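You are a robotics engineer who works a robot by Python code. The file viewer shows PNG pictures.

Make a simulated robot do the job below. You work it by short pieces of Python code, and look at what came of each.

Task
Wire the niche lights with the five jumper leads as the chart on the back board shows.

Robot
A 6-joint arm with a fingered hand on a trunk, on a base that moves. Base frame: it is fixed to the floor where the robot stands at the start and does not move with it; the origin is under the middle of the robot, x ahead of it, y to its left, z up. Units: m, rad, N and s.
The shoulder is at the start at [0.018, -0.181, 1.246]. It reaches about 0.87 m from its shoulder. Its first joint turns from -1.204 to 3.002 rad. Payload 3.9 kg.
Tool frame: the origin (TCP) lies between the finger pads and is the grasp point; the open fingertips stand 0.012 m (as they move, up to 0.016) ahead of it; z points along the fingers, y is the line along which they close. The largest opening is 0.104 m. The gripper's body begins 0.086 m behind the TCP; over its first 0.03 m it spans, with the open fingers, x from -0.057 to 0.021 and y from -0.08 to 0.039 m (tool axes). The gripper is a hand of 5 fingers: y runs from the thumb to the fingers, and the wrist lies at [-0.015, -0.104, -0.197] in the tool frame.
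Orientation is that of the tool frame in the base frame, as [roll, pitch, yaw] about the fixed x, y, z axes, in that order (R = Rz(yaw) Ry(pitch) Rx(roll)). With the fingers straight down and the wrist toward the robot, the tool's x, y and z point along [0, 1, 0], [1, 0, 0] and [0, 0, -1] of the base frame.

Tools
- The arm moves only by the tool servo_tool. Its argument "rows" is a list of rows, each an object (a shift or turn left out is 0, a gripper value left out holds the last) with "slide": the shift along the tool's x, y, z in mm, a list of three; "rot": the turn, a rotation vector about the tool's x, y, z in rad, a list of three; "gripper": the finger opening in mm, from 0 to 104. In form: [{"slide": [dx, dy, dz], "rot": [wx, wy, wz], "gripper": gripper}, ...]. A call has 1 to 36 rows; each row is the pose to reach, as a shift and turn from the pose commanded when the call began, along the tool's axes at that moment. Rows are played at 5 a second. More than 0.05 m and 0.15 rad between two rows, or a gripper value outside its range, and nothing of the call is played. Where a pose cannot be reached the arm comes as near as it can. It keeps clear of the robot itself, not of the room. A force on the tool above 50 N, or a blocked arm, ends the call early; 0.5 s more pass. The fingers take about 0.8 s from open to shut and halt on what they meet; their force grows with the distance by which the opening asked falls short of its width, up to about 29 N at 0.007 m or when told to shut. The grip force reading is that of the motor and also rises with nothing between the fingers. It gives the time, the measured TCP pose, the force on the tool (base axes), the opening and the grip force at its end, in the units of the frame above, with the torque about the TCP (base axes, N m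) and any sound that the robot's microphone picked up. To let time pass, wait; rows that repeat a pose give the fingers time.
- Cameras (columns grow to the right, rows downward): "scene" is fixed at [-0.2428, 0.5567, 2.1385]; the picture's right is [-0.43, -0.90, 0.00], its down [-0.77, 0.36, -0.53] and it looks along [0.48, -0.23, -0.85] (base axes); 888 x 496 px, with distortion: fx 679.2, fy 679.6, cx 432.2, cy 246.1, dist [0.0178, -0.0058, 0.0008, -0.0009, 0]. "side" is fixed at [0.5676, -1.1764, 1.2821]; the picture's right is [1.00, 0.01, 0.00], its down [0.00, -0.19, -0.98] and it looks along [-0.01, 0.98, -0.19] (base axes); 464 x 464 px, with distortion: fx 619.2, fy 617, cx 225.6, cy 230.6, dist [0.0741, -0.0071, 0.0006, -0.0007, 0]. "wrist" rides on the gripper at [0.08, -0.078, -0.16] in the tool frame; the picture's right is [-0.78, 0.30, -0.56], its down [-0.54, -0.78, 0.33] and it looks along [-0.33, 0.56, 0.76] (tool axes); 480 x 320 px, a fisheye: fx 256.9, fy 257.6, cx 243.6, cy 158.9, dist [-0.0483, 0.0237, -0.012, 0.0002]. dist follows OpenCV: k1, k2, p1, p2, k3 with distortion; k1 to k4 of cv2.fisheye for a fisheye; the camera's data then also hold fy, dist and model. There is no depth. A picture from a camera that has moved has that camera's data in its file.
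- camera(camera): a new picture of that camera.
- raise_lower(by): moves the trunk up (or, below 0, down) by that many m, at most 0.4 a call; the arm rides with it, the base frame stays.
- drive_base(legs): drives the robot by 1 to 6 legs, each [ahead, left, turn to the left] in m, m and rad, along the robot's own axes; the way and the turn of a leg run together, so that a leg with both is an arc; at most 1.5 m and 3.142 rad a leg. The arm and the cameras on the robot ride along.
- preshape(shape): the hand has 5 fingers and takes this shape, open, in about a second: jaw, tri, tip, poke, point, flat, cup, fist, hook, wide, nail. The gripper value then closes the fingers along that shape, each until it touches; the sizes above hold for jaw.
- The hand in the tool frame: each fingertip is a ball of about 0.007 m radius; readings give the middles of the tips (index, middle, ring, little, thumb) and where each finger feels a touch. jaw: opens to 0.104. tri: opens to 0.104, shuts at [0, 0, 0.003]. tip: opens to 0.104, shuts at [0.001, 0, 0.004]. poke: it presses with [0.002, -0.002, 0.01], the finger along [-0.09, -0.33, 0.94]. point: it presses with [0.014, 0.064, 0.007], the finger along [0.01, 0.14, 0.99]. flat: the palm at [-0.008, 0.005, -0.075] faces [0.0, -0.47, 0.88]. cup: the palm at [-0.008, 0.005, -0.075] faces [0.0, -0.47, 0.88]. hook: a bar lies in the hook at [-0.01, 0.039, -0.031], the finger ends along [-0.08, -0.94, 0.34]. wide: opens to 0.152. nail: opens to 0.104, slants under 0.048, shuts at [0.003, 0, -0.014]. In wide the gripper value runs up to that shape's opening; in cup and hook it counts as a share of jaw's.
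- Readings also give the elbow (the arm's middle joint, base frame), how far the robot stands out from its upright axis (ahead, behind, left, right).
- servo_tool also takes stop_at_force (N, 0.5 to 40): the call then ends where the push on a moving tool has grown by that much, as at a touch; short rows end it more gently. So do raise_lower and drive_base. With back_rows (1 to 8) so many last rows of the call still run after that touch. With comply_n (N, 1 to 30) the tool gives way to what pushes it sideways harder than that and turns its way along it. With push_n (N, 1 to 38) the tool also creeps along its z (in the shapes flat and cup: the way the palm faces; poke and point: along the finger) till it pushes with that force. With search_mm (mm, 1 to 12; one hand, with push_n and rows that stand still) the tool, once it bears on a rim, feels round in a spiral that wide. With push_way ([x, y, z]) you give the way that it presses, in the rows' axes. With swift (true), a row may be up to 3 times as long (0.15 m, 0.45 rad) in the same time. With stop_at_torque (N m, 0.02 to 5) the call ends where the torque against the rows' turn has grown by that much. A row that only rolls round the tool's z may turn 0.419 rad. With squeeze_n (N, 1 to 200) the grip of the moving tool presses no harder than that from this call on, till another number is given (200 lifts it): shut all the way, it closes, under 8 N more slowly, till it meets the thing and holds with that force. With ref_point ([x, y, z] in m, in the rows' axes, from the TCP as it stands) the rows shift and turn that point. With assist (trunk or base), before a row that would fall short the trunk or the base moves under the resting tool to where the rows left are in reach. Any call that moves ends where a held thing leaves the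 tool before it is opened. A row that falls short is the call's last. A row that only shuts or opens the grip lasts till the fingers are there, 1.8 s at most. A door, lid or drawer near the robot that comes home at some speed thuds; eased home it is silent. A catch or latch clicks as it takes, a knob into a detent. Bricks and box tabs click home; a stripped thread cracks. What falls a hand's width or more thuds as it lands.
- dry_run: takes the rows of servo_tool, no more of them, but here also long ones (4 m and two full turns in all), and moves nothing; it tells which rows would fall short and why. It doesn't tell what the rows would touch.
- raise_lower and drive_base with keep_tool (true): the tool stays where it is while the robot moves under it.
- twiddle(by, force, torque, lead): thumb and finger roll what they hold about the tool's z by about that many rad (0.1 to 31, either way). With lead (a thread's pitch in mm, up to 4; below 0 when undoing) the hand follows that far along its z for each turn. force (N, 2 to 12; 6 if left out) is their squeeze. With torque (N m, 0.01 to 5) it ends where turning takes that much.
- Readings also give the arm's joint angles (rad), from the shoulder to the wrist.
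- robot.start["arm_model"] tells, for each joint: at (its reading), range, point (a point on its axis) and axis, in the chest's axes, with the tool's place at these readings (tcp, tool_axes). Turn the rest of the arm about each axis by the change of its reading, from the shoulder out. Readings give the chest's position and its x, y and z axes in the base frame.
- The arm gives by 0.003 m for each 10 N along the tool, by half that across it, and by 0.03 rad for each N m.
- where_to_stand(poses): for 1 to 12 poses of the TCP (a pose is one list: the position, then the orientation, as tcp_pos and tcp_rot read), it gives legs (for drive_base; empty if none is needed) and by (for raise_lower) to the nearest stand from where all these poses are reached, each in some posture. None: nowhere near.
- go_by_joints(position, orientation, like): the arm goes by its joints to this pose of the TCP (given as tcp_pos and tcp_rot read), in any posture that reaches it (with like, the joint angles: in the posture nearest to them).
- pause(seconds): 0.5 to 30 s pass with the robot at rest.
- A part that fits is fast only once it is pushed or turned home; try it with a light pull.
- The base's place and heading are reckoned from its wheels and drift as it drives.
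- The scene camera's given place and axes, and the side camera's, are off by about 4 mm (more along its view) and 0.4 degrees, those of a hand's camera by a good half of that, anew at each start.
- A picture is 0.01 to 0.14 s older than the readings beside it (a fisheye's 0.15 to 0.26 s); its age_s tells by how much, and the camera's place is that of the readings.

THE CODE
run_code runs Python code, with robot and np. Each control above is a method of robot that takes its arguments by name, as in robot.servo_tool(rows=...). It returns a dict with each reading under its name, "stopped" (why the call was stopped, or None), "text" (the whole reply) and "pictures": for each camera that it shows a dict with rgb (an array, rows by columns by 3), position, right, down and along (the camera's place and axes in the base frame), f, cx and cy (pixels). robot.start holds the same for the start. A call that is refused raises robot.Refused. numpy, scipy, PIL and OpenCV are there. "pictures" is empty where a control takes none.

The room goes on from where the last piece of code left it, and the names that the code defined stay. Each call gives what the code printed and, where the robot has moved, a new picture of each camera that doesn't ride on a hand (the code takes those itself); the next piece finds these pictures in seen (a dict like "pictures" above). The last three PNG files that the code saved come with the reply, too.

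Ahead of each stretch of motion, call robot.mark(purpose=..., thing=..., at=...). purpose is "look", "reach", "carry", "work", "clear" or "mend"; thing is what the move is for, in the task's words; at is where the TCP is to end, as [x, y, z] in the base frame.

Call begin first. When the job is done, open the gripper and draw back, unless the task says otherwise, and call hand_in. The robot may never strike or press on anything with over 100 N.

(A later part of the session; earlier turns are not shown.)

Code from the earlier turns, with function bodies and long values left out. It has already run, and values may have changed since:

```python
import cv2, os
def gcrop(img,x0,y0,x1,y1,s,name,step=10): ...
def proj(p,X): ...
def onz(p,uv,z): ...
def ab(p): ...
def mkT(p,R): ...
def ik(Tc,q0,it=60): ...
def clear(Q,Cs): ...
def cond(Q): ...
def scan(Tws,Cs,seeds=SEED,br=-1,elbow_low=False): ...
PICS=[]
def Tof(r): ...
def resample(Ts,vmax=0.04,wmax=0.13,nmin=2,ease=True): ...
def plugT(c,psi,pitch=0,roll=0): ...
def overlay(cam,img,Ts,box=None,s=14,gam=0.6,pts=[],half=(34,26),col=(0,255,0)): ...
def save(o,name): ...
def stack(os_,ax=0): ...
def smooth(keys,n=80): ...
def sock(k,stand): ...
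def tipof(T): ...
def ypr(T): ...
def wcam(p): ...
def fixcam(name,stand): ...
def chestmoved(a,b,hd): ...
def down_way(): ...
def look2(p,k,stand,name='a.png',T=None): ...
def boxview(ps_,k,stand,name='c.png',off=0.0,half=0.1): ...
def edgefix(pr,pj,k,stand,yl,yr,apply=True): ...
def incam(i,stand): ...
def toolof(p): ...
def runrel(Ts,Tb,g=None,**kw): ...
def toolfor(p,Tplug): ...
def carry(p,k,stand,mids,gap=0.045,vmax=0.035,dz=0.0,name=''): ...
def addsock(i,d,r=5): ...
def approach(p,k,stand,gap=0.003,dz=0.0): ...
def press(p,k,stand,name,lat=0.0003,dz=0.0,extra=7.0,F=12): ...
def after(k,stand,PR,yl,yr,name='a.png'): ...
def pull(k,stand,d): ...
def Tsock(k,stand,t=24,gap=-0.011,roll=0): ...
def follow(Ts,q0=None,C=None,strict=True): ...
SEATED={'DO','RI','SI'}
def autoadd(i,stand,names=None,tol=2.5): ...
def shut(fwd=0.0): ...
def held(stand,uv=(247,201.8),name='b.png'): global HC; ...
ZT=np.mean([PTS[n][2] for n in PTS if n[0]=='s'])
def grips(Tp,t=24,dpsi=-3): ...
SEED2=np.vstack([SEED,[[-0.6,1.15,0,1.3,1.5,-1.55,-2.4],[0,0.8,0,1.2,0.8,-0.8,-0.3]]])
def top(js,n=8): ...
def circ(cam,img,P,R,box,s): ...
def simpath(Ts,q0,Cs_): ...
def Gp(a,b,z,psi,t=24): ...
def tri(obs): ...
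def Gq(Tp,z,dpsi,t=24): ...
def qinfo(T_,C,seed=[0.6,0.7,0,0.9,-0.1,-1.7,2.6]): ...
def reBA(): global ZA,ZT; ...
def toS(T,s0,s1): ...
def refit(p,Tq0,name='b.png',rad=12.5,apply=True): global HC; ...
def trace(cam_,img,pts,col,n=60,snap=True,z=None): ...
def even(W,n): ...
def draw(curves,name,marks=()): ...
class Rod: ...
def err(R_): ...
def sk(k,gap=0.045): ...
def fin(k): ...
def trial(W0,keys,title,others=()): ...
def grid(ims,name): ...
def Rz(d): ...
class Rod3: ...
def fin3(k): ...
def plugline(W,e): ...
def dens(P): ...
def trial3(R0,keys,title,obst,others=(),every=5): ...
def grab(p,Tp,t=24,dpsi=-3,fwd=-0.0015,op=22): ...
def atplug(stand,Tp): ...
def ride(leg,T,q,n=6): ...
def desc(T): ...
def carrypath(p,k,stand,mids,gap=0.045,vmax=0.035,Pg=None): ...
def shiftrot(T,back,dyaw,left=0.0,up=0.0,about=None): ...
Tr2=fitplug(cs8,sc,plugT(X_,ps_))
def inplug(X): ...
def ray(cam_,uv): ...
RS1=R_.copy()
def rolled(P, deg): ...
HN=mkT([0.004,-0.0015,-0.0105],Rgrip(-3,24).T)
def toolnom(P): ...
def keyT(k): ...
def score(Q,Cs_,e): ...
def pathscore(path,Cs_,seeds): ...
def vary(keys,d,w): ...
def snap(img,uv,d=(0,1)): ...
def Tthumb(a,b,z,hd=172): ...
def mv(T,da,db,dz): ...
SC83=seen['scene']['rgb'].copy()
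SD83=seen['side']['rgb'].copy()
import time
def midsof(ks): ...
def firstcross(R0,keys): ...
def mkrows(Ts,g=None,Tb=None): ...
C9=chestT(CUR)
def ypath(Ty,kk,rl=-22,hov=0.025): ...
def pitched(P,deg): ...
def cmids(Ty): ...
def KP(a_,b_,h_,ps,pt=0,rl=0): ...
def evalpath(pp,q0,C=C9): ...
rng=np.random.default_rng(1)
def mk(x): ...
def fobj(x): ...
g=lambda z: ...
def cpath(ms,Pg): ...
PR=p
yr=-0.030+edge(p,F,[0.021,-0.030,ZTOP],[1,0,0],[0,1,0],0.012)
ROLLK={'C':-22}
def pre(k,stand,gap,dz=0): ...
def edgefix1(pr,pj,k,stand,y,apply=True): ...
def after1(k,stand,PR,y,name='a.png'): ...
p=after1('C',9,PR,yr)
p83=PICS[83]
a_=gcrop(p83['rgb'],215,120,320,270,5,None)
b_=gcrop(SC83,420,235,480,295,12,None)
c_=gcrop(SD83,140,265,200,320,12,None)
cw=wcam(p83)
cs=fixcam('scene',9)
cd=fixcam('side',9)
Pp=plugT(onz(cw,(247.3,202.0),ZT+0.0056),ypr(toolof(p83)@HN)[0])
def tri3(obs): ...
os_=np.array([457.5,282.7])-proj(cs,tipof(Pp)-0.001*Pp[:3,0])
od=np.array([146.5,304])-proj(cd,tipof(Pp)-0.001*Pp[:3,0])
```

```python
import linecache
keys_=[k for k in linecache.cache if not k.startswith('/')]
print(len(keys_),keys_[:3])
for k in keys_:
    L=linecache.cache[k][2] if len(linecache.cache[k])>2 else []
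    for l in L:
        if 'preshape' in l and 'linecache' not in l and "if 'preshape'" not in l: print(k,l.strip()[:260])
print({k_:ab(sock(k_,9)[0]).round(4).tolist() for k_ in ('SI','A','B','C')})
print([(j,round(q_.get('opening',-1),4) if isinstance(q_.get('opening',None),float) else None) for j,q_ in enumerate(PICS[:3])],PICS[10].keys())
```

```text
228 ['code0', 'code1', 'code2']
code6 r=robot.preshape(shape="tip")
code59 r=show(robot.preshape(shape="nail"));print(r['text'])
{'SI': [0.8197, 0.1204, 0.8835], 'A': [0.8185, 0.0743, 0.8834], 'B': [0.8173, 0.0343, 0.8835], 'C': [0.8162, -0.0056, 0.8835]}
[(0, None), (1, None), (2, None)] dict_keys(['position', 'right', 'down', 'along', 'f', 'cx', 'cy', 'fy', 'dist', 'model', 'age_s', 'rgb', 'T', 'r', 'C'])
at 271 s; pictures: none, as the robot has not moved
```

```python
for j,q_ in enumerate(PICS[:34]):
    r_=q_['r'];print(j,round(r_.get('time',r_.get('t',0)),1) if isinstance(r_,dict) else '',ab(q_['T'][:3,3]).round(3),round(r_['opening'],4) if 'opening' in r_ else list(r_.keys())[:12],r_.get('fingertips',[None]*5)[0],r_.get('fingertips',[None]*5)[4])
ims=[cv2.resize(PICS[j]['rgb'][100:290,170:350],None,fx=1.5,fy=1.5,interpolation=cv2.INTER_CUBIC) for j in range(2,26)]
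for j,im in enumerate(ims): cv2.putText(im,str(j+2),(5,25),0,0.9,(255,0,255),2)
save(np.vstack([np.hstack(ims[j:j+6]) for j in range(0,24,6)]),'a.png')
```

```text
0 0 [0.571 0.135 1.136] 0.1038 [0.0008, 0.0586, 0.0011] [0.0002, -0.0597, 0.0021]
1 0 [0.702 0.566 1.136] 0.1038 [0.0008, 0.0586, 0.0011] [0.0002, -0.0597, 0.0021]
2 0 [0.612 0.33  0.902] 0.0332 [0.0004, 0.0252, 0.0048] [0.0, -0.0268, 0.0023]
3 0 [0.612 0.335 0.852] 0.0307 [0.0004, 0.0227, 0.0039] [-0.0002, -0.023, 0.0033]
4 0 [0.612 0.335 0.853] 0.0164 [-0.0008, 0.0141, 0.0038] [0.001, -0.0166, 0.0035]
5 0 [0.611 0.335 0.853] 0.0092 [0.0007, 0.008, 0.0046] [0.0012, -0.012, 0.0022]
6 0 [0.765 0.44  0.89 ] 0.008 [0.0018, 0.0087, 0.004] [0.0012, -0.012, 0.0022]
7 0 [0.798 0.445 0.894] 0.0084 [0.0018, 0.0087, 0.004] [0.0012, -0.012, 0.0022]
8 0 [0.798 0.445 0.894] 0.0084 [0.0018, 0.0087, 0.004] [0.0012, -0.012, 0.0022]
9 0 [0.801 0.443 0.893] 0.0084 [0.0018, 0.0087, 0.004] [0.0012, -0.012, 0.0022]
10 0 [0.807 0.444 0.894] 0.0067 [0.0018, 0.0087, 0.004] [0.0008, -0.0119, 0.0012]
11 0 [0.801 0.445 0.892] 0.0073 [0.0018, 0.0087, 0.004] [0.0021, -0.0118, 0.0032]
12 0 [0.802 0.444 0.893] 0.0083 [0.0023, 0.0088, 0.0039] [0.0023, -0.0124, 0.0015]
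13 0 [0.805 0.442 0.892] 0.0083 [0.0023, 0.0088, 0.0039] [0.0023, -0.0124, 0.0015]
14 0 [0.807 0.442 0.892] 0.0072 [0.0014, 0.0088, 0.0045] [0.0012, -0.0117, 0.0019]
15 0 [0.81  0.442 0.891] 0.0066 [0.0014, 0.0088, 0.0045] [0.0003, -0.0109, 0.002]
16 0 [0.813 0.443 0.891] 0.0066 [0.0014, 0.0088, 0.0045] [0.0007, -0.0112, 0.0016]
17 0 [0.814 0.443 0.891] 0.0066 [0.0014, 0.0088, 0.0045] [0.0007, -0.0112, 0.0016]
18 0 [0.812 0.443 0.891] 0.0066 [0.0014, 0.0088, 0.0045] [0.0032, -0.0117, 0.0029]
19 0 [0.812 0.443 0.891] 0.0066 [0.0014, 0.0088, 0.0045] [0.0032, -0.0117, 0.0029]
20 0 [0.736 0.283 0.959] 0.0306 [0.0012, 0.022, 0.0039] [0.0004, -0.0231, 0.0028]
21 0 [0.589 0.294 0.919] 0.0306 [0.0012, 0.022, 0.0039] [0.0004, -0.0231, 0.0028]
22 0 [0.588 0.289 0.853] 0.0277 [0.0, 0.0218, 0.0035] [0.0003, -0.0221, 0.0031]
23 0 [0.588 0.291 0.853] 0.004 [0.002, 0.0085, 0.0035] [-0.0014, -0.0107, 0.0022]
24 0 [0.632 0.356 0.896] 0.003 [0.0022, 0.0065, 0.0041] [-0.0072, -0.011, 0.0019]
25 0 [0.632 0.356 0.896] 0.0 [0.0023, 0.0012, 0.0028] [0.0136, 0.0034, 0.0003]
26 0 [0.632 0.356 0.896] 0.0955 [0.0002, 0.0564, 0.0034] [0.0007, -0.051, 0.0038]
27 0 [0.679 0.344 0.868] 0.0254 [0.0023, 0.0195, -0.0131] [0.0013, -0.0208, -0.0153]
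28 0 [0.679 0.343 0.835] 0.0235 [0.0023, 0.0189, -0.0133] [0.0013, -0.0196, -0.0148]
29 0 [0.679 0.342 0.834] 0.0073 [0.0045, 0.01, -0.0133] [0.0035, -0.013, -0.0152]
30 0 [0.679 0.342 0.833] 0.0064 [0.0048, 0.0087, -0.0129] [0.0035, -0.013, -0.0152]
31 0 [0.651 0.349 0.873] 0.0058 [0.0039, 0.0097, -0.0134] [0.0035, -0.013, -0.0152]
32 0 [0.752 0.308 0.873] 0.0058 [0.0039, 0.0097, -0.0134] [0.0035, -0.013, -0.0152]
33 0 [0.801 0.314 0.872] 0.0058 [0.0039, 0.0097, -0.0134] [0.0039, -0.0134, -0.0151]
at 271 s; pictures: a.png
```

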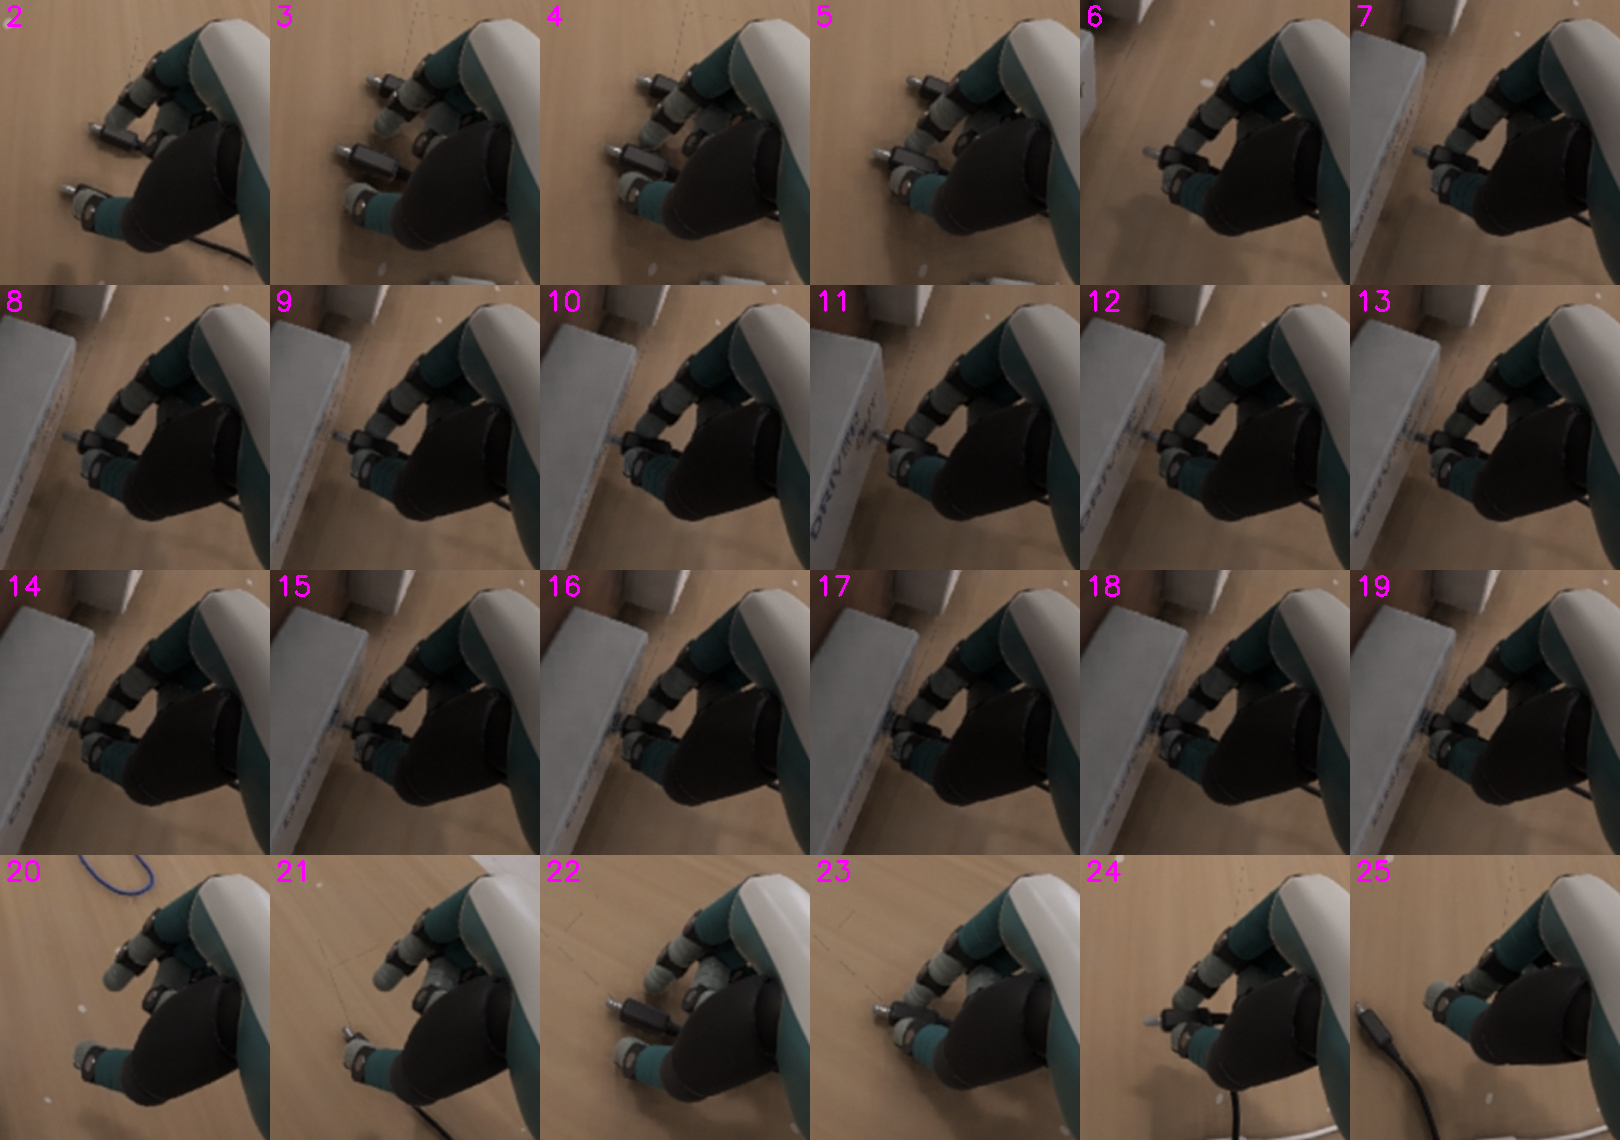

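```python
for j in (3,4,5,6,14,17,22,23,24):
    r_=PICS[j]['r'];T_=Tof(r_);ft=np.array(r_['fingertips'])
    print(j,'tips over table',((T_[:3,:3]@ft[[0,4]].T).T[:,2]+T_[2,3]-ZT).round(4),'F',np.round(r_.get('force',r_.get('force_on_tool',[0,0,0])),1),[l for l in r_['text'].split('\n') if 'touch' in l or 'grip' in l][:3])
print(PICS[3]['r'].keys())
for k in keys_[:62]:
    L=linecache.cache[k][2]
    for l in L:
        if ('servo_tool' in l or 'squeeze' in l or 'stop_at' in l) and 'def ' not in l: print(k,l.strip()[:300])
print({k_:ab(sock(k_,9)[0]).round(4).tolist() for k_ in ('RI','RO')})
```

```text
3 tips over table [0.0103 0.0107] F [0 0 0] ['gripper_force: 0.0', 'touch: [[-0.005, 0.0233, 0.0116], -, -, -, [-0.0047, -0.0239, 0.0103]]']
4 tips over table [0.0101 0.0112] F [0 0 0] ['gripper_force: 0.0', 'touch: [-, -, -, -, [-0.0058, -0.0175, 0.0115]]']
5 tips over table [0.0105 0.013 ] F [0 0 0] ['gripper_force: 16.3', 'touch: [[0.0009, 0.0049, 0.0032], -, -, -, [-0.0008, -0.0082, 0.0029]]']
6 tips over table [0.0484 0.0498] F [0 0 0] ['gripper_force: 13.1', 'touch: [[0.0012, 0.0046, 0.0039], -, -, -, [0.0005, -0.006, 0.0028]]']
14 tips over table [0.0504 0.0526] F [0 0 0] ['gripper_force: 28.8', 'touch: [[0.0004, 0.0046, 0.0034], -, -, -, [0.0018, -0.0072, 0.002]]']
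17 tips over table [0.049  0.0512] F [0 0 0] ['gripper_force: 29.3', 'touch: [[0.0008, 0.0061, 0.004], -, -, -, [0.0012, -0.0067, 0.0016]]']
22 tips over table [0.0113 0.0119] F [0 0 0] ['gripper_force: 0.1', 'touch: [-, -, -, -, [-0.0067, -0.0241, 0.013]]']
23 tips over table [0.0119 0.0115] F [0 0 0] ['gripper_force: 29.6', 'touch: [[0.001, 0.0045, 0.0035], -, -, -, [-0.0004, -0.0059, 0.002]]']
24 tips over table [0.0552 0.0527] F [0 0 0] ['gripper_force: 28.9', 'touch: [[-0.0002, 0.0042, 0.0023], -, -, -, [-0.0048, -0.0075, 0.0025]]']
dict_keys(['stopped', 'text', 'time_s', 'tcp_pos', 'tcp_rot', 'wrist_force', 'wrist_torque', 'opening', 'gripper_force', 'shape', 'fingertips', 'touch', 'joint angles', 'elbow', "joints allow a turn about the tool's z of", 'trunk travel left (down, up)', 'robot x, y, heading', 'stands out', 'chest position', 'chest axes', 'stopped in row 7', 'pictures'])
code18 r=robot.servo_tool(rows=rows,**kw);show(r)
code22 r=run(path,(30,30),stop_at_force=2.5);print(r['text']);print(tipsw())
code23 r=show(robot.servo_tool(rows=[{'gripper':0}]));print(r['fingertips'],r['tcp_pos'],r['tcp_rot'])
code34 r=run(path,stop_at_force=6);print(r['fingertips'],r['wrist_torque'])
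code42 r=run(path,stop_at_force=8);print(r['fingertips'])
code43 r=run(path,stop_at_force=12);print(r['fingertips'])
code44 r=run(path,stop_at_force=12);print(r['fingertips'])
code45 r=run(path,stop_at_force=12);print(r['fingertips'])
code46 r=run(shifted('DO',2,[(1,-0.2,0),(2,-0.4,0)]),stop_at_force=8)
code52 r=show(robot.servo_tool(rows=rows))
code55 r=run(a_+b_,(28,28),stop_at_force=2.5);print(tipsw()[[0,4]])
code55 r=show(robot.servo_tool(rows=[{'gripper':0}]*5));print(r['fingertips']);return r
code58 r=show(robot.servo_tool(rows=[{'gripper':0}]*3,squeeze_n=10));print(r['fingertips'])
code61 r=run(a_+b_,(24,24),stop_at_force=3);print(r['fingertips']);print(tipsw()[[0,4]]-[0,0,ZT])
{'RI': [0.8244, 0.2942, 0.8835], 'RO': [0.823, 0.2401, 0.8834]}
at 271 s; pictures: none, as the robot has not moved
```

```python
def rectP(c,img,P,z,off=(0,0),X=(-40,30),Yr=(-60,60),s=9):
    ys=np.arange(Yr[1],Yr[0],-1/s);xs=np.arange(X[1],X[0],-1/s)
    XX,YY=np.meshgrid(xs,ys,indexing='ij');W=(P[:3,:3]@np.stack([XX.ravel(),YY.ravel(),np.full(XX.size,z)])/1000).T+P[:3,3]
    try: U=np.array(proj(c,W));assert U.shape==(len(W),2)
    except Exception: 
        from scipy.interpolate import RectBivariateSpline as RB
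        gx=np.linspace(X[0],X[1],15);gy=np.linspace(Yr[0],Yr[1],25);Ug=np.array([[proj(c,(P@np.r_[x_/1000,y_/1000,z/1000,1])[:3]) for y_ in gy] for x_ in gx])
        U=np.stack([RB(gx,gy,Ug[...,j]).ev(XX.ravel(),YY.ravel()) for j in (0,1)],1)
    U=(U+off).reshape(*XX.shape,2).astype(np.float32);im=cv2.remap(img,U[...,0],U[...,1],cv2.INTER_CUBIC);im=(255*(im/255.)**0.75).astype(np.uint8)
    for y_ in range(-60,61,10):
        u=int((Yr[1]-y_)*s);cv2.line(im,(u,0),(u,12),(255,0,255),1);cv2.putText(im,str(y_),(u-10,26),0,0.45,(255,0,255),1)
    for x_ in range(-40,31,10):
        v=int((X[1]-x_)*s);cv2.line(im,(0,v),(12,v),(255,0,255),1);cv2.putText(im,str(x_),(14,v+4),0,0.45,(255,0,255),1)
    for yc in (46.1,0,-40): cv2.rectangle(im,(int((Yr[1]-yc-5.6)*s),int((X[1]-12.5)*s)),(int((Yr[1]-yc+5.6)*s),int((X[1]+12.5)*s)),(0,255,0),1)
    return im
save(stack([rectP(cs,SC83,Pp,4,os_),rectP(cw,p83['rgb'],Pp,4)]),'a.png')
print((np.linalg.inv(Pp)@np.r_[cs['position'],1]).round(3),(np.linalg.inv(Pp)@np.r_[cw['position'],1]).round(3))
```

```text
[ 0.391 -0.62   1.303  1.   ] [0.017 0.077 0.166 1.   ]
at 271 s; pictures: a.png
```

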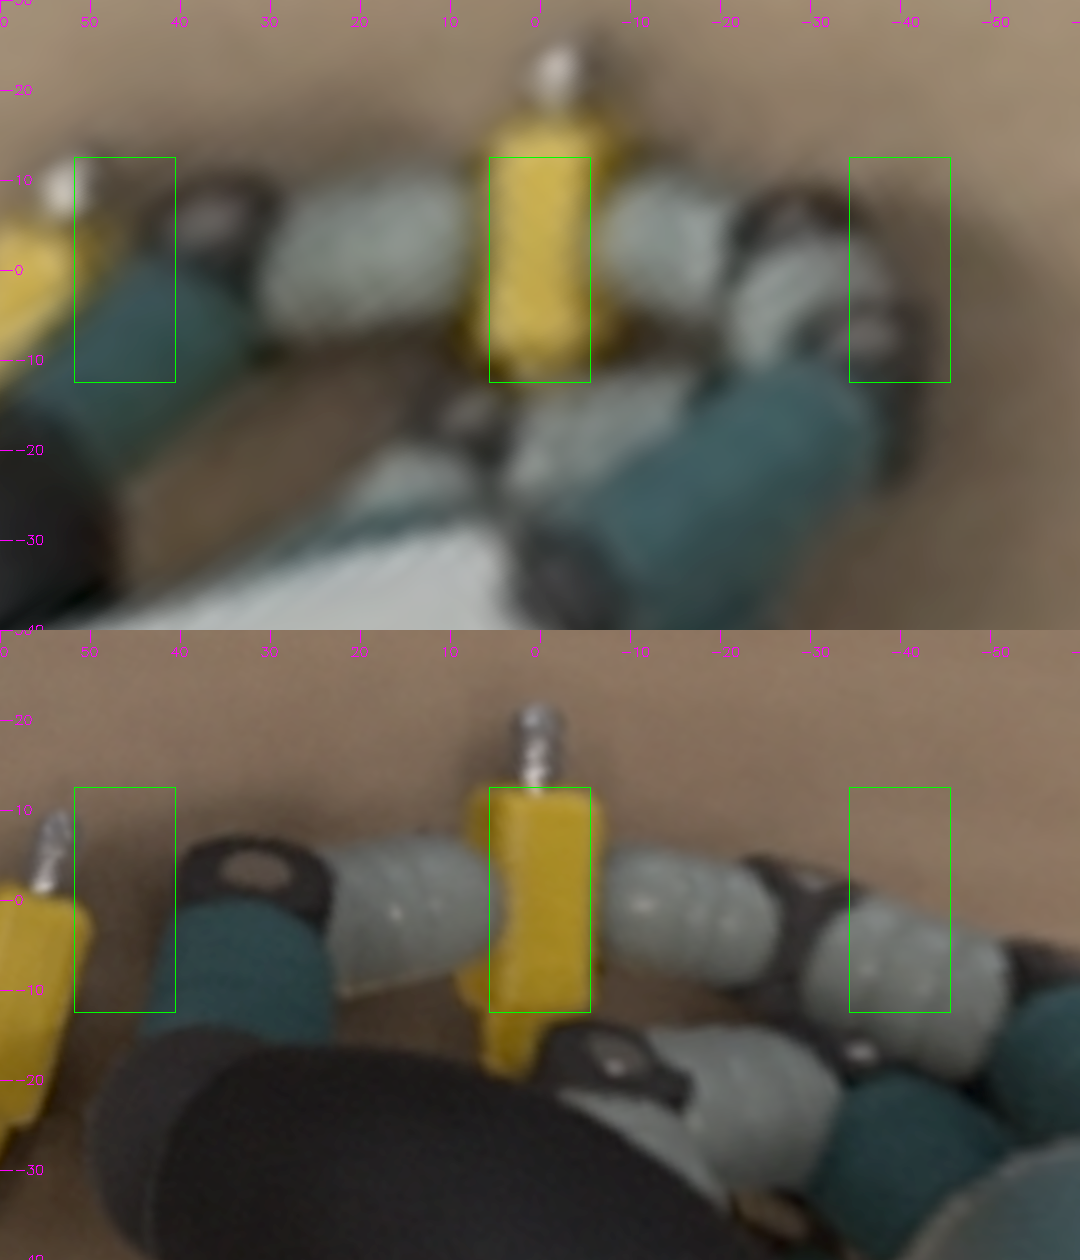

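```python
SC96=robot.camera(camera='scene')['pictures']['scene']['rgb'];SD96=robot.camera(camera='side')['pictures']['side']['rgb']
Tr9=toS(Tr2,8,9);print(ab(Tr9[:3,3]),ypr(Tr9)[0]-25)
save(stack([overlay(cs,SC83,[Tr9],(480,175,515,215),16),overlay(cd,SD96,[Tr9],(200,320,240,360),16)],1),'a.png')
save(overlay(wcam(PICS[92]),PICS[92]['rgb'],[Tr9],(430,60,475,115),12),'b.png')
BACK=0.018
def backT(P,d=BACK): return P@mkT([-d,0,0],np.eye(3))
def toolB(P): return toolnom(backT(P))
ROLLK['A']=4
Gr=toolB(Tr9);Hr=Gr.copy();Hr[2,3]+=0.03
TA=[toolB(pre('A',9,g_)) for g_ in (0.04,0,-0.02)]
for br in (-1,1):
    s_,Q_=scan(np.array([Hr,Gr]+TA),C9[None],np.vstack([SEED2,SEED2*[1,1,1,1,1,-1,1]]),br);print(br,s_.round(2),Q_[0,1].round(2))
Gs=[(a_,b_,h_) for a_ in np.arange(-0.05,0.126,0.025) for b_ in np.arange(-0.40,0.46,0.04) for h_ in np.arange(-10,85,7.5)]
Cs_=np.array([chestmoved(*g_) for g_ in Gs]);t0=time.time()
SS,QQ=scan(np.array([Hr,Gr]+TA),Cs_,SEED2,-1);print(time.time()-t0)
for nm,js in (('pick',[0,1]),('A',[2,3,4]),('both',[0,1,2,3,4])):
    m=SS[:,js].min(1);print(nm)
    for j in np.argsort(-m)[:10]: print('  ',np.round(Gs[j],3),SS[j].round(2))
```

```text
[ 0.4889 -0.2288  0.8439] 127.30000000000001
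-1 [[-9. -9. -9. -9. -9.]] [-0.96  1.4   0.    2.12  1.56  0.58  0.02]
1 [[-9.   -9.    0.27 -9.   -9.  ]] [-0.96  1.4   0.    2.12  1.56  0.58  0.02]
31.392118453979492
pick
   [0.1  0.08 5.  ] [ 0.81  0.82 -9.   -9.   -9.  ]
   [ 0.   -0.04 20.  ] [ 0.83  0.81 -9.   -9.   -9.  ]
   [ 0.05 -0.   12.5 ] [ 0.85  0.81 -9.   -9.   -9.  ]
   [-0.025 -0.04  20.   ] [ 0.83  0.8  -9.   -9.   -9.  ]
   [ 0.05  0.04 12.5 ] [ 0.79  0.8  -9.   -9.   -9.  ]
   [ 0.025 -0.04  20.   ] [ 0.79  0.79 -9.   -9.   -9.  ]
   [-0.025 -0.12  27.5  ] [ 0.82  0.79 -9.   -9.   -9.  ]
   [0.075 0.08  5.   ] [ 0.78  0.78 -9.   -9.   -9.  ]
   [0.125 0.08  5.   ] [ 0.78  0.82 -9.   -9.   -9.  ]
   [ 0.025  0.04  12.5  ] [ 0.8   0.77 -9.   -9.   -9.  ]
A
   [ 0.1   0.44 27.5 ] [-9.   -9.    0.62  0.63  0.59]
   [ 0.125  0.44  27.5  ] [-9.   -9.    0.58  0.62  0.62]
   [ 0.1   0.44 35.  ] [-9.   -9.    0.58  0.68  0.69]
   [ 0.075  0.4   35.   ] [-9.   -9.    0.57  0.7   0.56]
   [ 0.125  0.44  35.   ] [-9.   -9.    0.54  0.61  0.66]
   [ 0.075  0.36  35.   ] [-9.   -9.    0.53  0.62  0.6 ]
   [ 0.1  0.4 35. ] [-9.   -9.    0.52  0.62  0.68]
   [ 0.075  0.4   42.5  ] [-9.   -9.    0.52  0.63  0.64]
   [ 0.1  0.4 27.5] [-9.   -9.    0.51  0.54  0.57]
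   [ 0.125  0.4   27.5  ] [-9.   -9.    0.51  0.52  0.53]
both
   [ 0.075  0.24  27.5  ] [0.29 0.16 0.07 0.29 0.16]
   [ 0.1   0.24 27.5 ] [0.07 0.29 0.   0.13 0.25]
   [ 0.075  0.24  35.   ] [-0.03  0.08  0.3   0.37  0.46]
   [ 0.125  0.24  27.5  ] [-0.14  0.15 -0.03  0.04  0.11]
   [ 0.05  0.2  42.5 ] [-0.16 -0.1   0.42  0.52  0.36]
   [ 0.125  0.24  35.   ] [-0.17 -0.11  0.23  0.3   0.32]
   [ 0.1   0.24 20.  ] [ 0.35  0.3  -0.18  0.12  0.2 ]
   [ 0.1   0.24 42.5 ] [-0.18  0.    0.31  0.41  0.46]
   [ 0.125  0.2   27.5  ] [-0.11 -0.06 -0.19 -0.06  0.05]
   [ 0.1   0.16 27.5 ] [-0.07 -0.01 -0.19  0.12  0.22]
at 271 s; pictures: a.png, b.png
```

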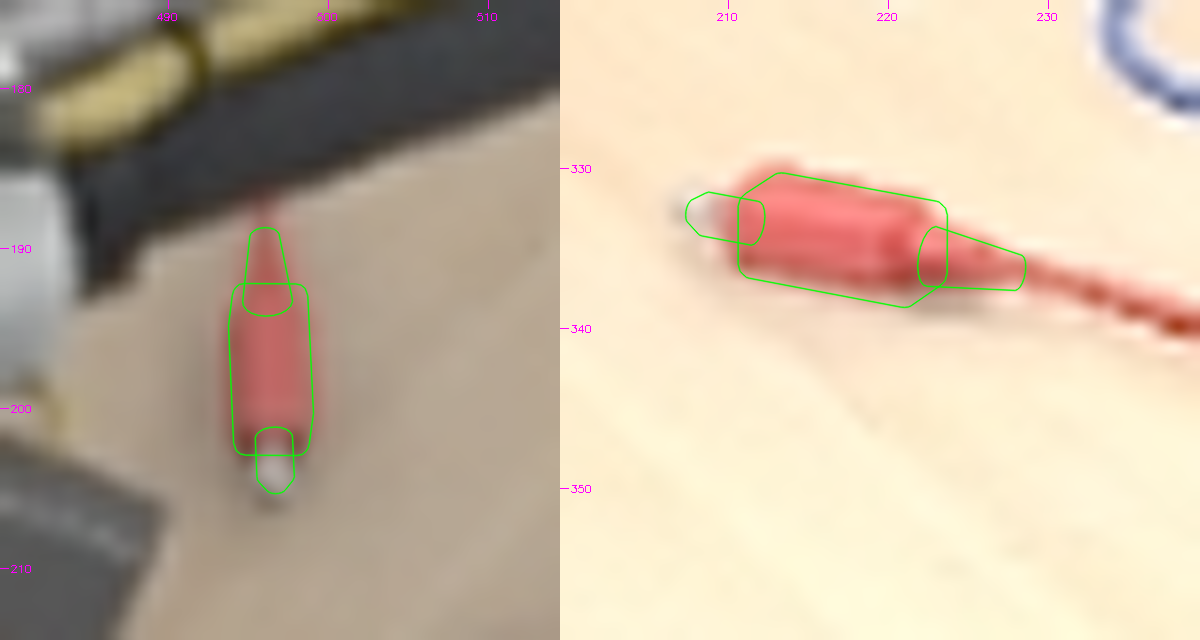

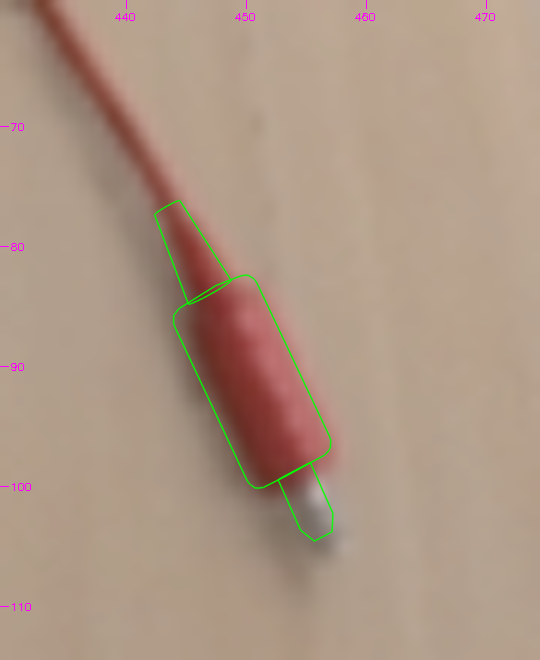

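```python
print(RS1.P[[0,-1]].round(3),RS1.head(0),np.linalg.norm(np.diff(RS1.P,axis=0),axis=1).sum())
kr={
'a':[(0.489,-0.229,.03,127),(0.52,-0.20,.06,112),(0.58,-0.17,.09,85),(0.66,-0.13,.11,45),(0.71,-0.04,.11,12),(0.725,0.055,.085,2)],
'b':[(0.489,-0.229,.03,127),(0.51,-0.19,.06,112),(0.56,-0.11,.09,82),(0.62,-0.02,.11,48),(0.68,0.05,.10,18),(0.72,0.072,.075,4)],
'c':[(0.489,-0.229,.03,127),(0.53,-0.20,.07,108),(0.60,-0.15,.12,72),(0.67,-0.07,.14,35),(0.71,0.02,.125,10),(0.725,0.068,.08,2)],
'd':[(0.489,-0.229,.03,127),(0.52,-0.19,.08,110),(0.58,-0.11,.14,75),(0.64,-0.02,.16,40),(0.69,0.05,.13,14),(0.72,0.072,.08,3)]}
BLU4=np.array([(0.805,0.034),(0.759,0.034),(0.718,0.013),(0.689,-0.012),(0.673,-0.039),(0.636,-0.085),(0.60,-0.12),(0.565,-0.17),(0.57,-0.22),(0.62,-0.28),(0.70,-0.36),(0.79,-0.39)])
YEL4=np.array([(0.80,-0.155),(0.72,-0.15),(0.66,-0.14),(0.65,-0.10),(0.66,-0.05),(0.70,-0.01),(0.80,-0.006)])
ims=[]
for k_,kk in kr.items():
    im,R_=trial3(RS1,kk+fin3('A'),k_,{'y':np.c_[YEL4,np.zeros(len(YEL4))]},others=[BLU4,YEL4]);ims.append(im)
grid(ims,'a.png')
```

```text
[[ 0.496 -0.222  0.003]
 [ 0.797 -0.273  0.045]] 128.18112879426408 0.6306116467204661
a gaps mm {'y': 29} free end [ 0.797 -0.273  0.045] -2
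b gaps mm {'y': 29} free end [ 0.797 -0.273  0.045] -2
c gaps mm {'y': 29} free end [ 0.797 -0.273  0.045] -2
d gaps mm {'y': 29} free end [ 0.797 -0.273  0.045] -2
at 271 s; pictures: a.png
```

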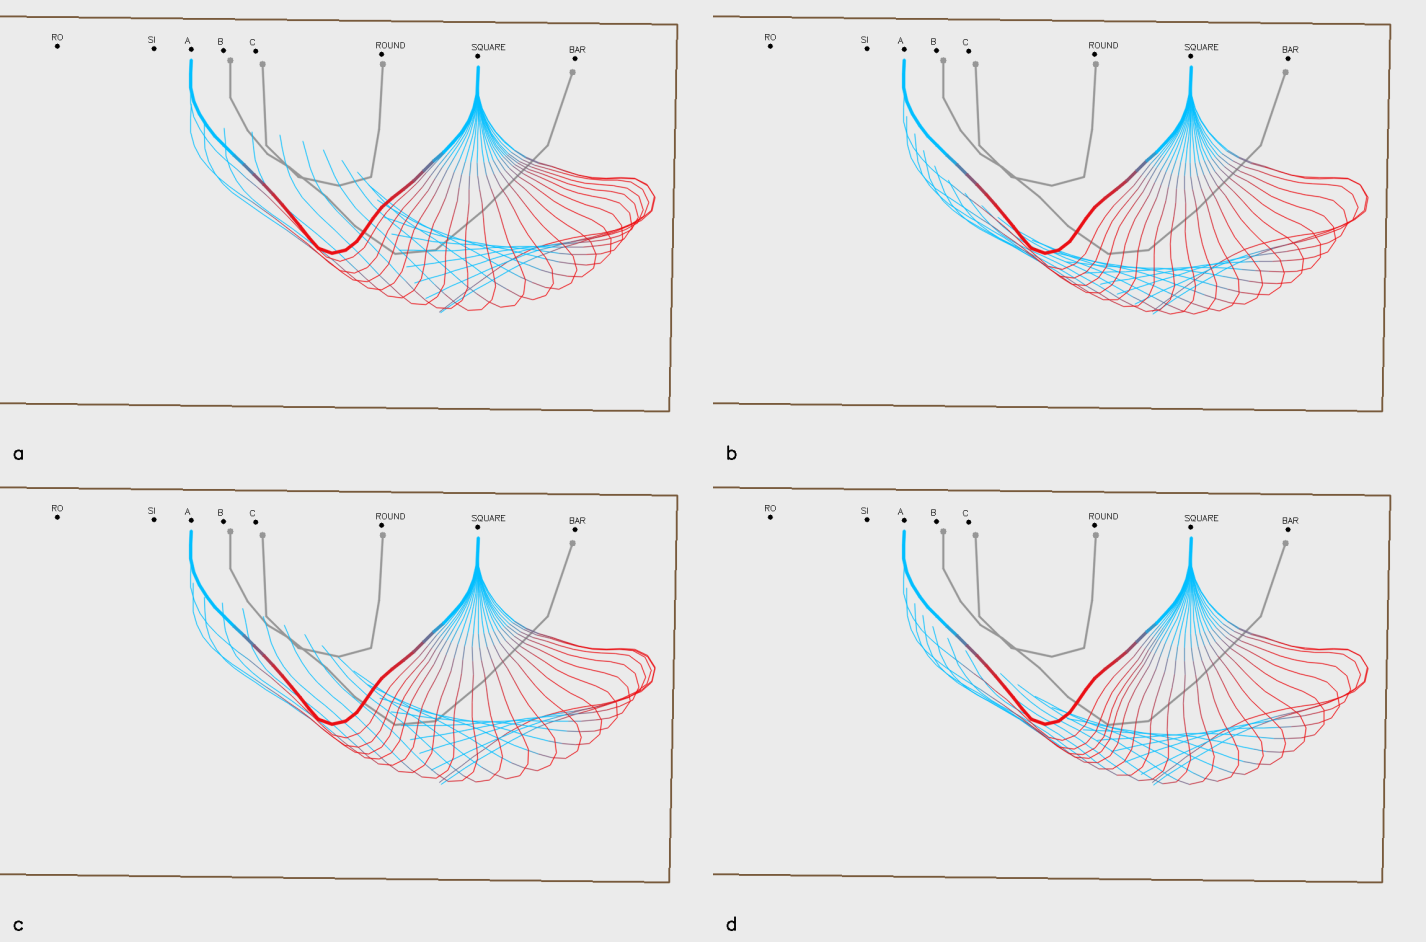

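```python
ROLLK['A']=2
def rpath(kk):
    k1=Gr.copy();k1[2,3]+=0.03
    return resample(smooth([Gr,k1]+[toolB(m) for m in midsof(kk[1:])]+[toolB(pre('A',9,0.035))]),vmax=0.035)+[toolB(pre('A',9,g_)) for g_ in (0.015,0,-0.02)]
Gs=[(a_,b_,h_) for a_ in np.arange(0.04,0.126,0.014) for b_ in np.arange(0.17,0.35,0.015) for h_ in np.arange(18,42,2.)]
Cs_=np.array([chestmoved(*g_) for g_ in Gs])
SS,QQ=scan(np.array([Hr,Gr]+[toolB(pre('A',9,g_)) for g_ in (0.035,0,-0.02)]),Cs_,SEED2[[0,1,3,6]],-1)
m=SS.min(1);js=np.argsort(-m)[:40]
for j in js[:12]: print('  ',np.round(Gs[j],3),SS[j].round(2),QQ[j,1].round(2),QQ[j,2].round(2))
for k_ in 'bd':
    s_=pathscore(rpath(kr[k_]),Cs_[js],SEED2);print(k_,[(tuple(float(v) for v in np.round(Gs[js[j]],3)),round(float(s_[j]),2)) for j in np.argsort(-s_)[:6]])
```

```text
[ 0.068  0.23  30.   ] [0.15 0.22 0.15 0.33 0.22] [-0.33  1.14  0.    0.59  2.44 -1.24 -1.37] [ 0.54  0.19  0.    0.88 -0.63 -1.46  2.3 ]
   [ 0.082  0.245 30.   ] [0.14 0.13 0.16 0.27 0.39] [-0.27  1.12  0.    0.47  2.4  -1.31 -1.42] [ 0.46  0.21  0.    0.99 -0.6  -1.5   2.27]
   [ 0.11  0.26 28.  ] [0.12 0.16 0.11 0.17 0.23] [-0.32  1.13  0.    0.5   2.43 -1.32 -1.45] [ 0.37  0.19  0.    1.13 -0.61 -1.53  2.24]
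   [ 0.082  0.245 28.   ] [0.24 0.15 0.1  0.24 0.4 ] [-0.21  1.12  0.    0.5   2.33 -1.31 -1.39] [ 0.49  0.17  0.    0.95 -0.64 -1.47  2.26]
   [ 0.096  0.245 28.   ] [0.11 0.24 0.07 0.17 0.28] [-0.38  1.15  0.    0.62  2.47 -1.24 -1.4 ] [ 0.44  0.17  0.    1.03 -0.64 -1.51  2.25]
   [ 0.082  0.245 32.   ] [0.06 0.11 0.23 0.3  0.4 ] [-0.32  1.12  0.    0.43  2.46 -1.33 -1.45] [ 0.42  0.25  0.    1.03 -0.56 -1.52  2.28]
   [ 0.082  0.23  28.   ] [0.12 0.29 0.06 0.22 0.37] [-0.4   1.16  0.    0.7   2.48 -1.18 -1.35] [ 0.51  0.15  0.    0.92 -0.66 -1.48  2.28]
   [ 0.068  0.23  32.   ] [0.05 0.21 0.2  0.34 0.34] [-0.39  1.14  0.    0.56  2.52 -1.24 -1.4 ] [ 0.5   0.22  0.    0.92 -0.59 -1.49  2.3 ]
   [ 0.082  0.245 26.   ] [0.29 0.15 0.05 0.23 0.32] [-0.15  1.1   0.    0.52  2.24 -1.31 -1.36] [ 0.53  0.14  0.    0.9  -0.67 -1.45  2.26]
   [ 0.068  0.215 30.   ] [0.04 0.31 0.11 0.33 0.11] [-0.47  1.18  0.    0.74  2.55 -1.13 -1.34] [ 0.56  0.16  0.    0.85 -0.65 -1.47  2.31]
   [ 0.11  0.26 30.  ] [0.04 0.14 0.19 0.23 0.27] [-0.37  1.13  0.    0.46  2.49 -1.33 -1.48] [ 0.34  0.23  0.    1.17 -0.57 -1.55  2.25]
   [ 0.11  0.26 26.  ] [0.21 0.17 0.04 0.11 0.2 ] [-0.26  1.12  0.    0.53  2.36 -1.31 -1.42] [ 0.41  0.15  0.    1.09 -0.65 -1.51  2.22]
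b [((0.068, 0.23, 30.0), -9.0), ((0.082, 0.245, 30.0), -9.0), ((0.11, 0.26, 28.0), -9.0), ((0.082, 0.245, 28.0), -9.0), ((0.096, 0.245, 28.0), -9.0), ((0.082, 0.245, 32.0), -9.0)]
d [((0.068, 0.23, 30.0), -9.0), ((0.082, 0.245, 30.0), -9.0), ((0.11, 0.26, 28.0), -9.0), ((0.082, 0.245, 28.0), -9.0), ((0.096, 0.245, 28.0), -9.0), ((0.082, 0.245, 32.0), -9.0)]
at 271 s; pictures: none, as the robot has not moved
```

```python
print([n for n in ('fk','fkb','FK') if n in globals()])
G1=[(a_,b_,h_) for a_ in np.arange(-0.02,0.126,0.036) for b_ in np.arange(-0.08,0.25,0.04) for h_ in np.arange(5,45,5.)]
C1=np.array([chestmoved(*g_) for g_ in G1]);S1,Q1=scan(np.array([Hr,Gr]),C1,SEED2[[1,3,6]],-1)
G2=[(a_,b_,h_) for a_ in np.arange(0.035,0.126,0.03) for b_ in np.arange(0.08,0.42,0.04) for h_ in np.arange(20,60,5.)]
C2=np.array([chestmoved(*g_) for g_ in G2]);S2,Q2=scan(np.array([toolB(pre('A',9,g_)) for g_ in (0.035,0,-0.02)]),C2,SEED2[[0,2]],-1)
ok1=np.where(S1.min(1)>0.42)[0];ok2=np.where(S2.min(1)>0.36)[0];print(len(ok1),len(ok2))
for h_ in np.arange(5,45,5.):
    print('pick',h_,[(round(float(G1[j][0]),2),round(float(G1[j][1]),2)) for j in ok1 if G1[j][2]==h_])
for h_ in np.arange(20,60,5.):
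    print('A',h_,[(round(float(G2[j][0]),3),round(float(G2[j][1]),2)) for j in ok2 if G2[j][2]==h_])
```

```text
['fk', 'fkb']
130 59
pick 5.0 [(-0.02, 0.0), (-0.02, 0.04), (0.02, 0.0), (0.02, 0.04), (0.02, 0.08), (0.02, 0.12), (0.05, 0.0), (0.05, 0.04), (0.05, 0.08), (0.05, 0.12), (0.05, 0.16), (0.09, -0.04), (0.09, 0.0), (0.09, 0.04), (0.09, 0.08), (0.09, 0.12), (0.09, 0.16), (0.12, -0.04), (0.12, 0.0), (0.12, 0.04), (0.12, 0.08), (0.12, 0.12), (0.12, 0.16), (0.12, 0.2)]
pick 10.0 [(-0.02, -0.04), (-0.02, 0.0), (-0.02, 0.04), (-0.02, 0.08), (0.02, -0.04), (0.02, 0.0), (0.02, 0.04), (0.02, 0.08), (0.02, 0.12), (0.05, -0.04), (0.05, 0.0), (0.05, 0.04), (0.05, 0.08), (0.05, 0.12), (0.05, 0.16), (0.09, -0.08), (0.09, -0.04), (0.09, 0.0), (0.09, 0.04), (0.09, 0.08), (0.09, 0.12), (0.09, 0.16), (0.09, 0.2), (0.12, -0.08), (0.12, -0.04), (0.12, 0.0), (0.12, 0.04), (0.12, 0.08), (0.12, 0.12), (0.12, 0.16), (0.12, 0.2)]
pick 15.0 [(-0.02, -0.08), (-0.02, -0.04), (-0.02, 0.0), (-0.02, 0.04), (-0.02, 0.08), (0.02, -0.08), (0.02, -0.04), (0.02, 0.0), (0.02, 0.04), (0.02, 0.08), (0.02, 0.12), (0.05, -0.08), (0.05, -0.04), (0.05, 0.0), (0.05, 0.04), (0.05, 0.08), (0.05, 0.12), (0.05, 0.16), (0.09, -0.08), (0.09, -0.04), (0.09, 0.0), (0.09, 0.04), (0.09, 0.08), (0.09, 0.12), (0.09, 0.16), (0.09, 0.2), (0.12, -0.08), (0.12, -0.04), (0.12, 0.0), (0.12, 0.04), (0.12, 0.2)]
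pick 20.0 [(-0.02, -0.08), (-0.02, -0.04), (-0.02, 0.0), (-0.02, 0.04), (-0.02, 0.08), (0.02, -0.08), (0.02, -0.04), (0.02, 0.0), (0.02, 0.04), (0.02, 0.08), (0.02, 0.12), (0.05, -0.08), (0.05, -0.04), (0.05, 0.0), (0.05, 0.04), (0.05, 0.08), (0.05, 0.12), (0.05, 0.16), (0.09, -0.08), (0.09, -0.04), (0.09, 0.0), (0.12, -0.08), (0.12, -0.04)]
pick 25.0 [(-0.02, -0.08), (-0.02, -0.04), (-0.02, 0.0), (-0.02, 0.04), (-0.02, 0.08), (-0.02, 0.12), (0.02, -0.08), (0.02, -0.04), (0.02, 0.0), (0.02, 0.04), (0.02, 0.08), (0.02, 0.12), (0.05, -0.08), (0.05, -0.04), (0.09, -0.08)]
pick 30.0 [(-0.02, -0.08), (-0.02, -0.04), (-0.02, 0.0), (-0.02, 0.04), (-0.02, 0.08), (0.02, -0.08)]
pick 35.0 []
pick 40.0 []
A 20.0 [(0.095, 0.4)]
A 25.0 [(0.095, 0.36), (0.095, 0.4), (0.125, 0.4)]
A 30.0 [(0.065, 0.32), (0.065, 0.36), (0.095, 0.32), (0.095, 0.36), (0.095, 0.4), (0.125, 0.36), (0.125, 0.4)]
A 35.0 [(0.065, 0.28), (0.065, 0.32), (0.065, 0.36), (0.065, 0.4), (0.095, 0.28), (0.095, 0.32), (0.095, 0.36), (0.095, 0.4), (0.125, 0.28), (0.125, 0.32), (0.125, 0.36), (0.125, 0.4)]
A 40.0 [(0.065, 0.2), (0.065, 0.24), (0.065, 0.28), (0.065, 0.32), (0.065, 0.36), (0.065, 0.4), (0.095, 0.24), (0.095, 0.28), (0.095, 0.32), (0.095, 0.36), (0.095, 0.4), (0.125, 0.36), (0.125, 0.4)]
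A 45.0 [(0.035, 0.24), (0.035, 0.28), (0.035, 0.32), (0.035, 0.36), (0.065, 0.16), (0.065, 0.2), (0.065, 0.24), (0.065, 0.28), (0.065, 0.32), (0.065, 0.36), (0.065, 0.4), (0.095, 0.32), (0.095, 0.36)]
A 50.0 [(0.035, 0.2), (0.035, 0.24), (0.035, 0.28), (0.035, 0.32), (0.035, 0.36), (0.035, 0.4), (0.065, 0.28), (0.065, 0.32)]
A 55.0 [(0.035, 0.24), (0.035, 0.28)]
at 271 s; pictures: none, as the robot has not moved
```

```python
def plen(pp): return sum(np.linalg.norm(b_[:3,3]-a_[:3,3]) for a_,b_ in zip(pp,pp[1:]))
def track(Ts,Cs,q):
    Qs=[]
    for T_,C_ in zip(Ts,Cs):
        q,e=ik(np.linalg.inv(C_)@T_,q);Qs.append(q)
        if e>2e-3: return None
    return np.array(Qs)
def plan(v):
    s1=(v[0],v[1],v[2]*300);s2=(v[3],v[4],v[5]*300)
    K1=KP(v[6],v[7],v[8],95,0,v[12]*200);M=KP(v[9],v[10],0.105,v[11]*300,0,v[13]*200)
    k1=Gr.copy();k1[2,3]+=0.02
    P1=[Gr]+resample(smooth([Gr,k1,toolB(K1),toolB(M)]),vmax=0.045,wmax=0.2)
    P2=resample(smooth([toolB(M),toolB(KP(0.71,0.055,0.088,6)),toolB(pre('A',9,0.035))]),vmax=0.05,wmax=0.2)+[toolB(pre('A',9,g_)) for g_ in (0,-0.02)]
    Cd=[chestmoved(*(np.array(s1)*(1-f)+np.array(s2)*f)) for f in np.linspace(0,1,7)]
    return s1,s2,P1,P2,Cd
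def fplan(v,verbose=False):
    if v[0]>0.12 or v[3]>0.12 or v[8]<0.045 or abs(v[12])>0.06 or abs(v[13])>0.06: return -9
    s1,s2,P1,P2,Cd=plan(v);Ts=P1+[P1[-1]]*6+P2;Cs=[Cd[0]]*len(P1)+Cd[1:]+[Cd[-1]]*len(P2)
    Qs=track(Ts,Cs,np.array([-0.2,1.0,0,1.4,1.7,-1.0,-0.8]))
    if Qs is None: return -2
    s=score(Qs,np.array(Cs),np.zeros(len(Qs)))
    if np.abs(np.diff(Qs,axis=0)).max()>0.7: return -1.5
    L=plen(P1)+plen(P2);B=np.hypot(s1[0]-0.054,s1[1]+0.011)+np.hypot(s2[0]-s1[0],s2[1]-s1[1])+0.004*(abs(47.6-s1[2])+abs(s2[2]-s1[2]))
    if verbose: print(np.round(s1,3),np.round(s2,3),'len',round(L,3),'base',round(B,3),'\n',s.round(2))
    return min(s.min(),0.42)-0.4*L-0.15*B
res=[]
for v0 in ([0.04,0.0,20/300,0.07,0.24,40/300,0.46,-0.18,0.055,0.57,-0.17,40/300,0,0],[0.02,0.08,22/300,0.07,0.26,38/300,0.45,-0.10,0.055,0.55,-0.08,45/300,0,0]):
    v=np.array(v0);best=fplan(v);t0=time.time();n=0
    while time.time()-t0<26:
        y_=v+rng.normal(size=14)*0.012*(rng.random(14)<0.35);f_=fplan(y_);n+=1
        if f_>best: v,best=y_,f_
    print(n,best,v.round(3));fplan(v,True);res.append(v)
```

```text
153 -2 [ 0.04   0.     0.067  0.07   0.24   0.133  0.46  -0.18   0.055  0.57  -0.17   0.133  0.     0.   ]
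171 -2 [ 0.02   0.08   0.073  0.07   0.26   0.127  0.45  -0.1    0.055  0.55  -0.08   0.15   0.     0.   ]
at 271 s; pictures: none, as the robot has not moved
```

```python
def dbg(v):
    s1,s2,P1,P2,Cd=plan(np.array(v));Ts=P1+[P1[-1]]*6+P2;Cs=[Cd[0]]*len(P1)+Cd[1:]+[Cd[-1]]*len(P2);q=np.array([-0.2,1.0,0,1.4,1.7,-1.0,-0.8])
    for j,(T_,C_) in enumerate(zip(Ts,Cs)):
        q,e=ik(np.linalg.inv(C_)@T_,q);print(j,'P1' if j<len(P1) else 'dr' if j<len(P1)+6 else 'P2',ab(T_[:3,3]).round(3),q.round(2),round(e,3),cond(q[None]).round(3),clear(q[None],C_[None])[0].round(3))
dbg([0.04,0.0,20/300,0.07,0.24,40/300,0.46,-0.18,0.055,0.57,-0.17,40/300,0,0])
```

```text
0 P1 [ 0.501 -0.242  0.833] [-0.24  0.88  0.    1.61  1.52 -0.85 -0.39] 0.0 [0.072] [0.136]
1 P1 [ 0.5   -0.242  0.854] [-0.3   0.96  0.    1.69  1.54 -0.79 -0.3 ] 0.0 [0.068] [0.15]
2 P1 [ 0.488 -0.231  0.867] [-0.48  1.02  0.    1.87  1.27 -0.55  0.13] 0.0 [0.052] [0.162]
3 P1 [ 0.47  -0.211  0.875] [-0.6   0.94  0.    2.01  0.75 -0.51  0.66] 0.0 [0.057] [0.152]
4 P1 [ 0.463 -0.197  0.883] [-0.61  0.8   0.    2.09  0.41 -0.62  0.98] 0.0 [0.065] [0.125]
5 P1 [ 0.469 -0.189  0.893] [-0.56  0.66  0.    2.13  0.21 -0.78  1.14] 0.0 [0.07] [0.098]
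6 P1 [ 0.481 -0.184  0.902] [-0.48  0.5   0.    2.15  0.05 -0.95  1.23] 0.0 [0.076] [0.075]
7 P1 [ 0.498 -0.18   0.912] [-0.37  0.36  0.    2.14 -0.1  -1.11  1.29] 0.0 [0.083] [0.046]
8 P1 [ 0.522 -0.18   0.922] [-0.24  0.24  0.    2.08 -0.24 -1.24  1.35] 0.0 [0.093] [0.023]
9 P1 [ 0.545 -0.181  0.929] [-0.13  0.19  0.    2.01 -0.33 -1.32  1.42] 0.0 [0.1] [0.013]
10 P1 [ 0.558 -0.182  0.932] [-0.08  0.17  0.    1.97 -0.37 -1.36  1.45] 0.0 [0.103] [0.009]
11 dr [ 0.558 -0.182  0.932] [-0.25  0.46  0.    2.04 -0.2  -1.35  1.69] 0.0 [0.083] [0.061]
12 dr [ 0.558 -0.182  0.932] [-0.55  0.87  0.    2.09 -0.05 -1.25  2.13] 0.0 [0.044] [0.139]
13 dr [ 0.558 -0.182  0.932] [-1.08  1.48  0.    2.1  -0.02 -1.    2.93] 0.069 [0.021] [0.173]
14 dr [ 0.558 -0.182  0.932] [-1.15  1.47  0.    2.22 -0.1  -0.64  2.93] 0.287 [0.016] [0.141]
15 dr [ 0.558 -0.182  0.932] [-1.15  1.25  0.    2.1  -0.56 -0.2   2.93] 0.431 [0.003] [0.142]
16 dr [ 0.558 -0.182  0.932] [-1.15  1.78  0.    2.   -0.97 -1.35  3.  ] 0.479 [0.036] [0.155]
17 P2 [ 0.568 -0.16   0.932] [-1.02  1.27  0.    2.21 -0.75 -1.36  2.8 ] 0.399 [0.001] [0.119]
18 P2 [ 0.588 -0.12   0.932] [-1.15  1.6   0.    2.5   0.75 -0.48  2.41] 0.523 [0.017] [0.077]
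19 P2 [ 0.609 -0.08   0.931] [-1.07  1.75  0.    2.51  1.36 -0.42  2.11] 0.581 [0.022] [0.075]
20 P2 [ 0.631 -0.041  0.928] [-0.88  1.34  0.    2.07  0.29 -1.33  2.93] 0.078 [0.004] [0.181]
21 P2 [ 0.654 -0.002  0.925] [-1.05  1.73  0.    2.01  0.49 -1.24  3.  ] 0.084 [0.044] [0.201]
22 P2 [0.68  0.034 0.919] [-1.15  2.1   0.    1.93  0.79 -1.09  3.  ] 0.144 [0.08] [0.179]
23 P2 [0.709 0.063 0.905] [-1.15  2.39  0.    1.78  1.1  -0.96  3.  ] 0.158 [0.079] [0.154]
24 P2 [0.733 0.071 0.883] [-1.15  2.5   0.    1.64  1.27 -0.91  3.  ] 0.18 [0.071] [0.143]
25 P2 [0.745 0.074 0.872] [-1.15  2.54  0.    1.57  1.35 -0.89  3.  ] 0.196 [0.068] [0.139]
26 P2 [0.78  0.073 0.872] [-1.15  2.55  0.    1.44  1.44 -0.84  3.  ] 0.207 [0.061] [0.137]
27 P2 [0.799 0.073 0.872] [-1.15  2.56  0.    1.36  1.5  -0.82  3.  ] 0.219 [0.057] [0.137]
at 271 s; pictures: none, as the robot has not moved
```

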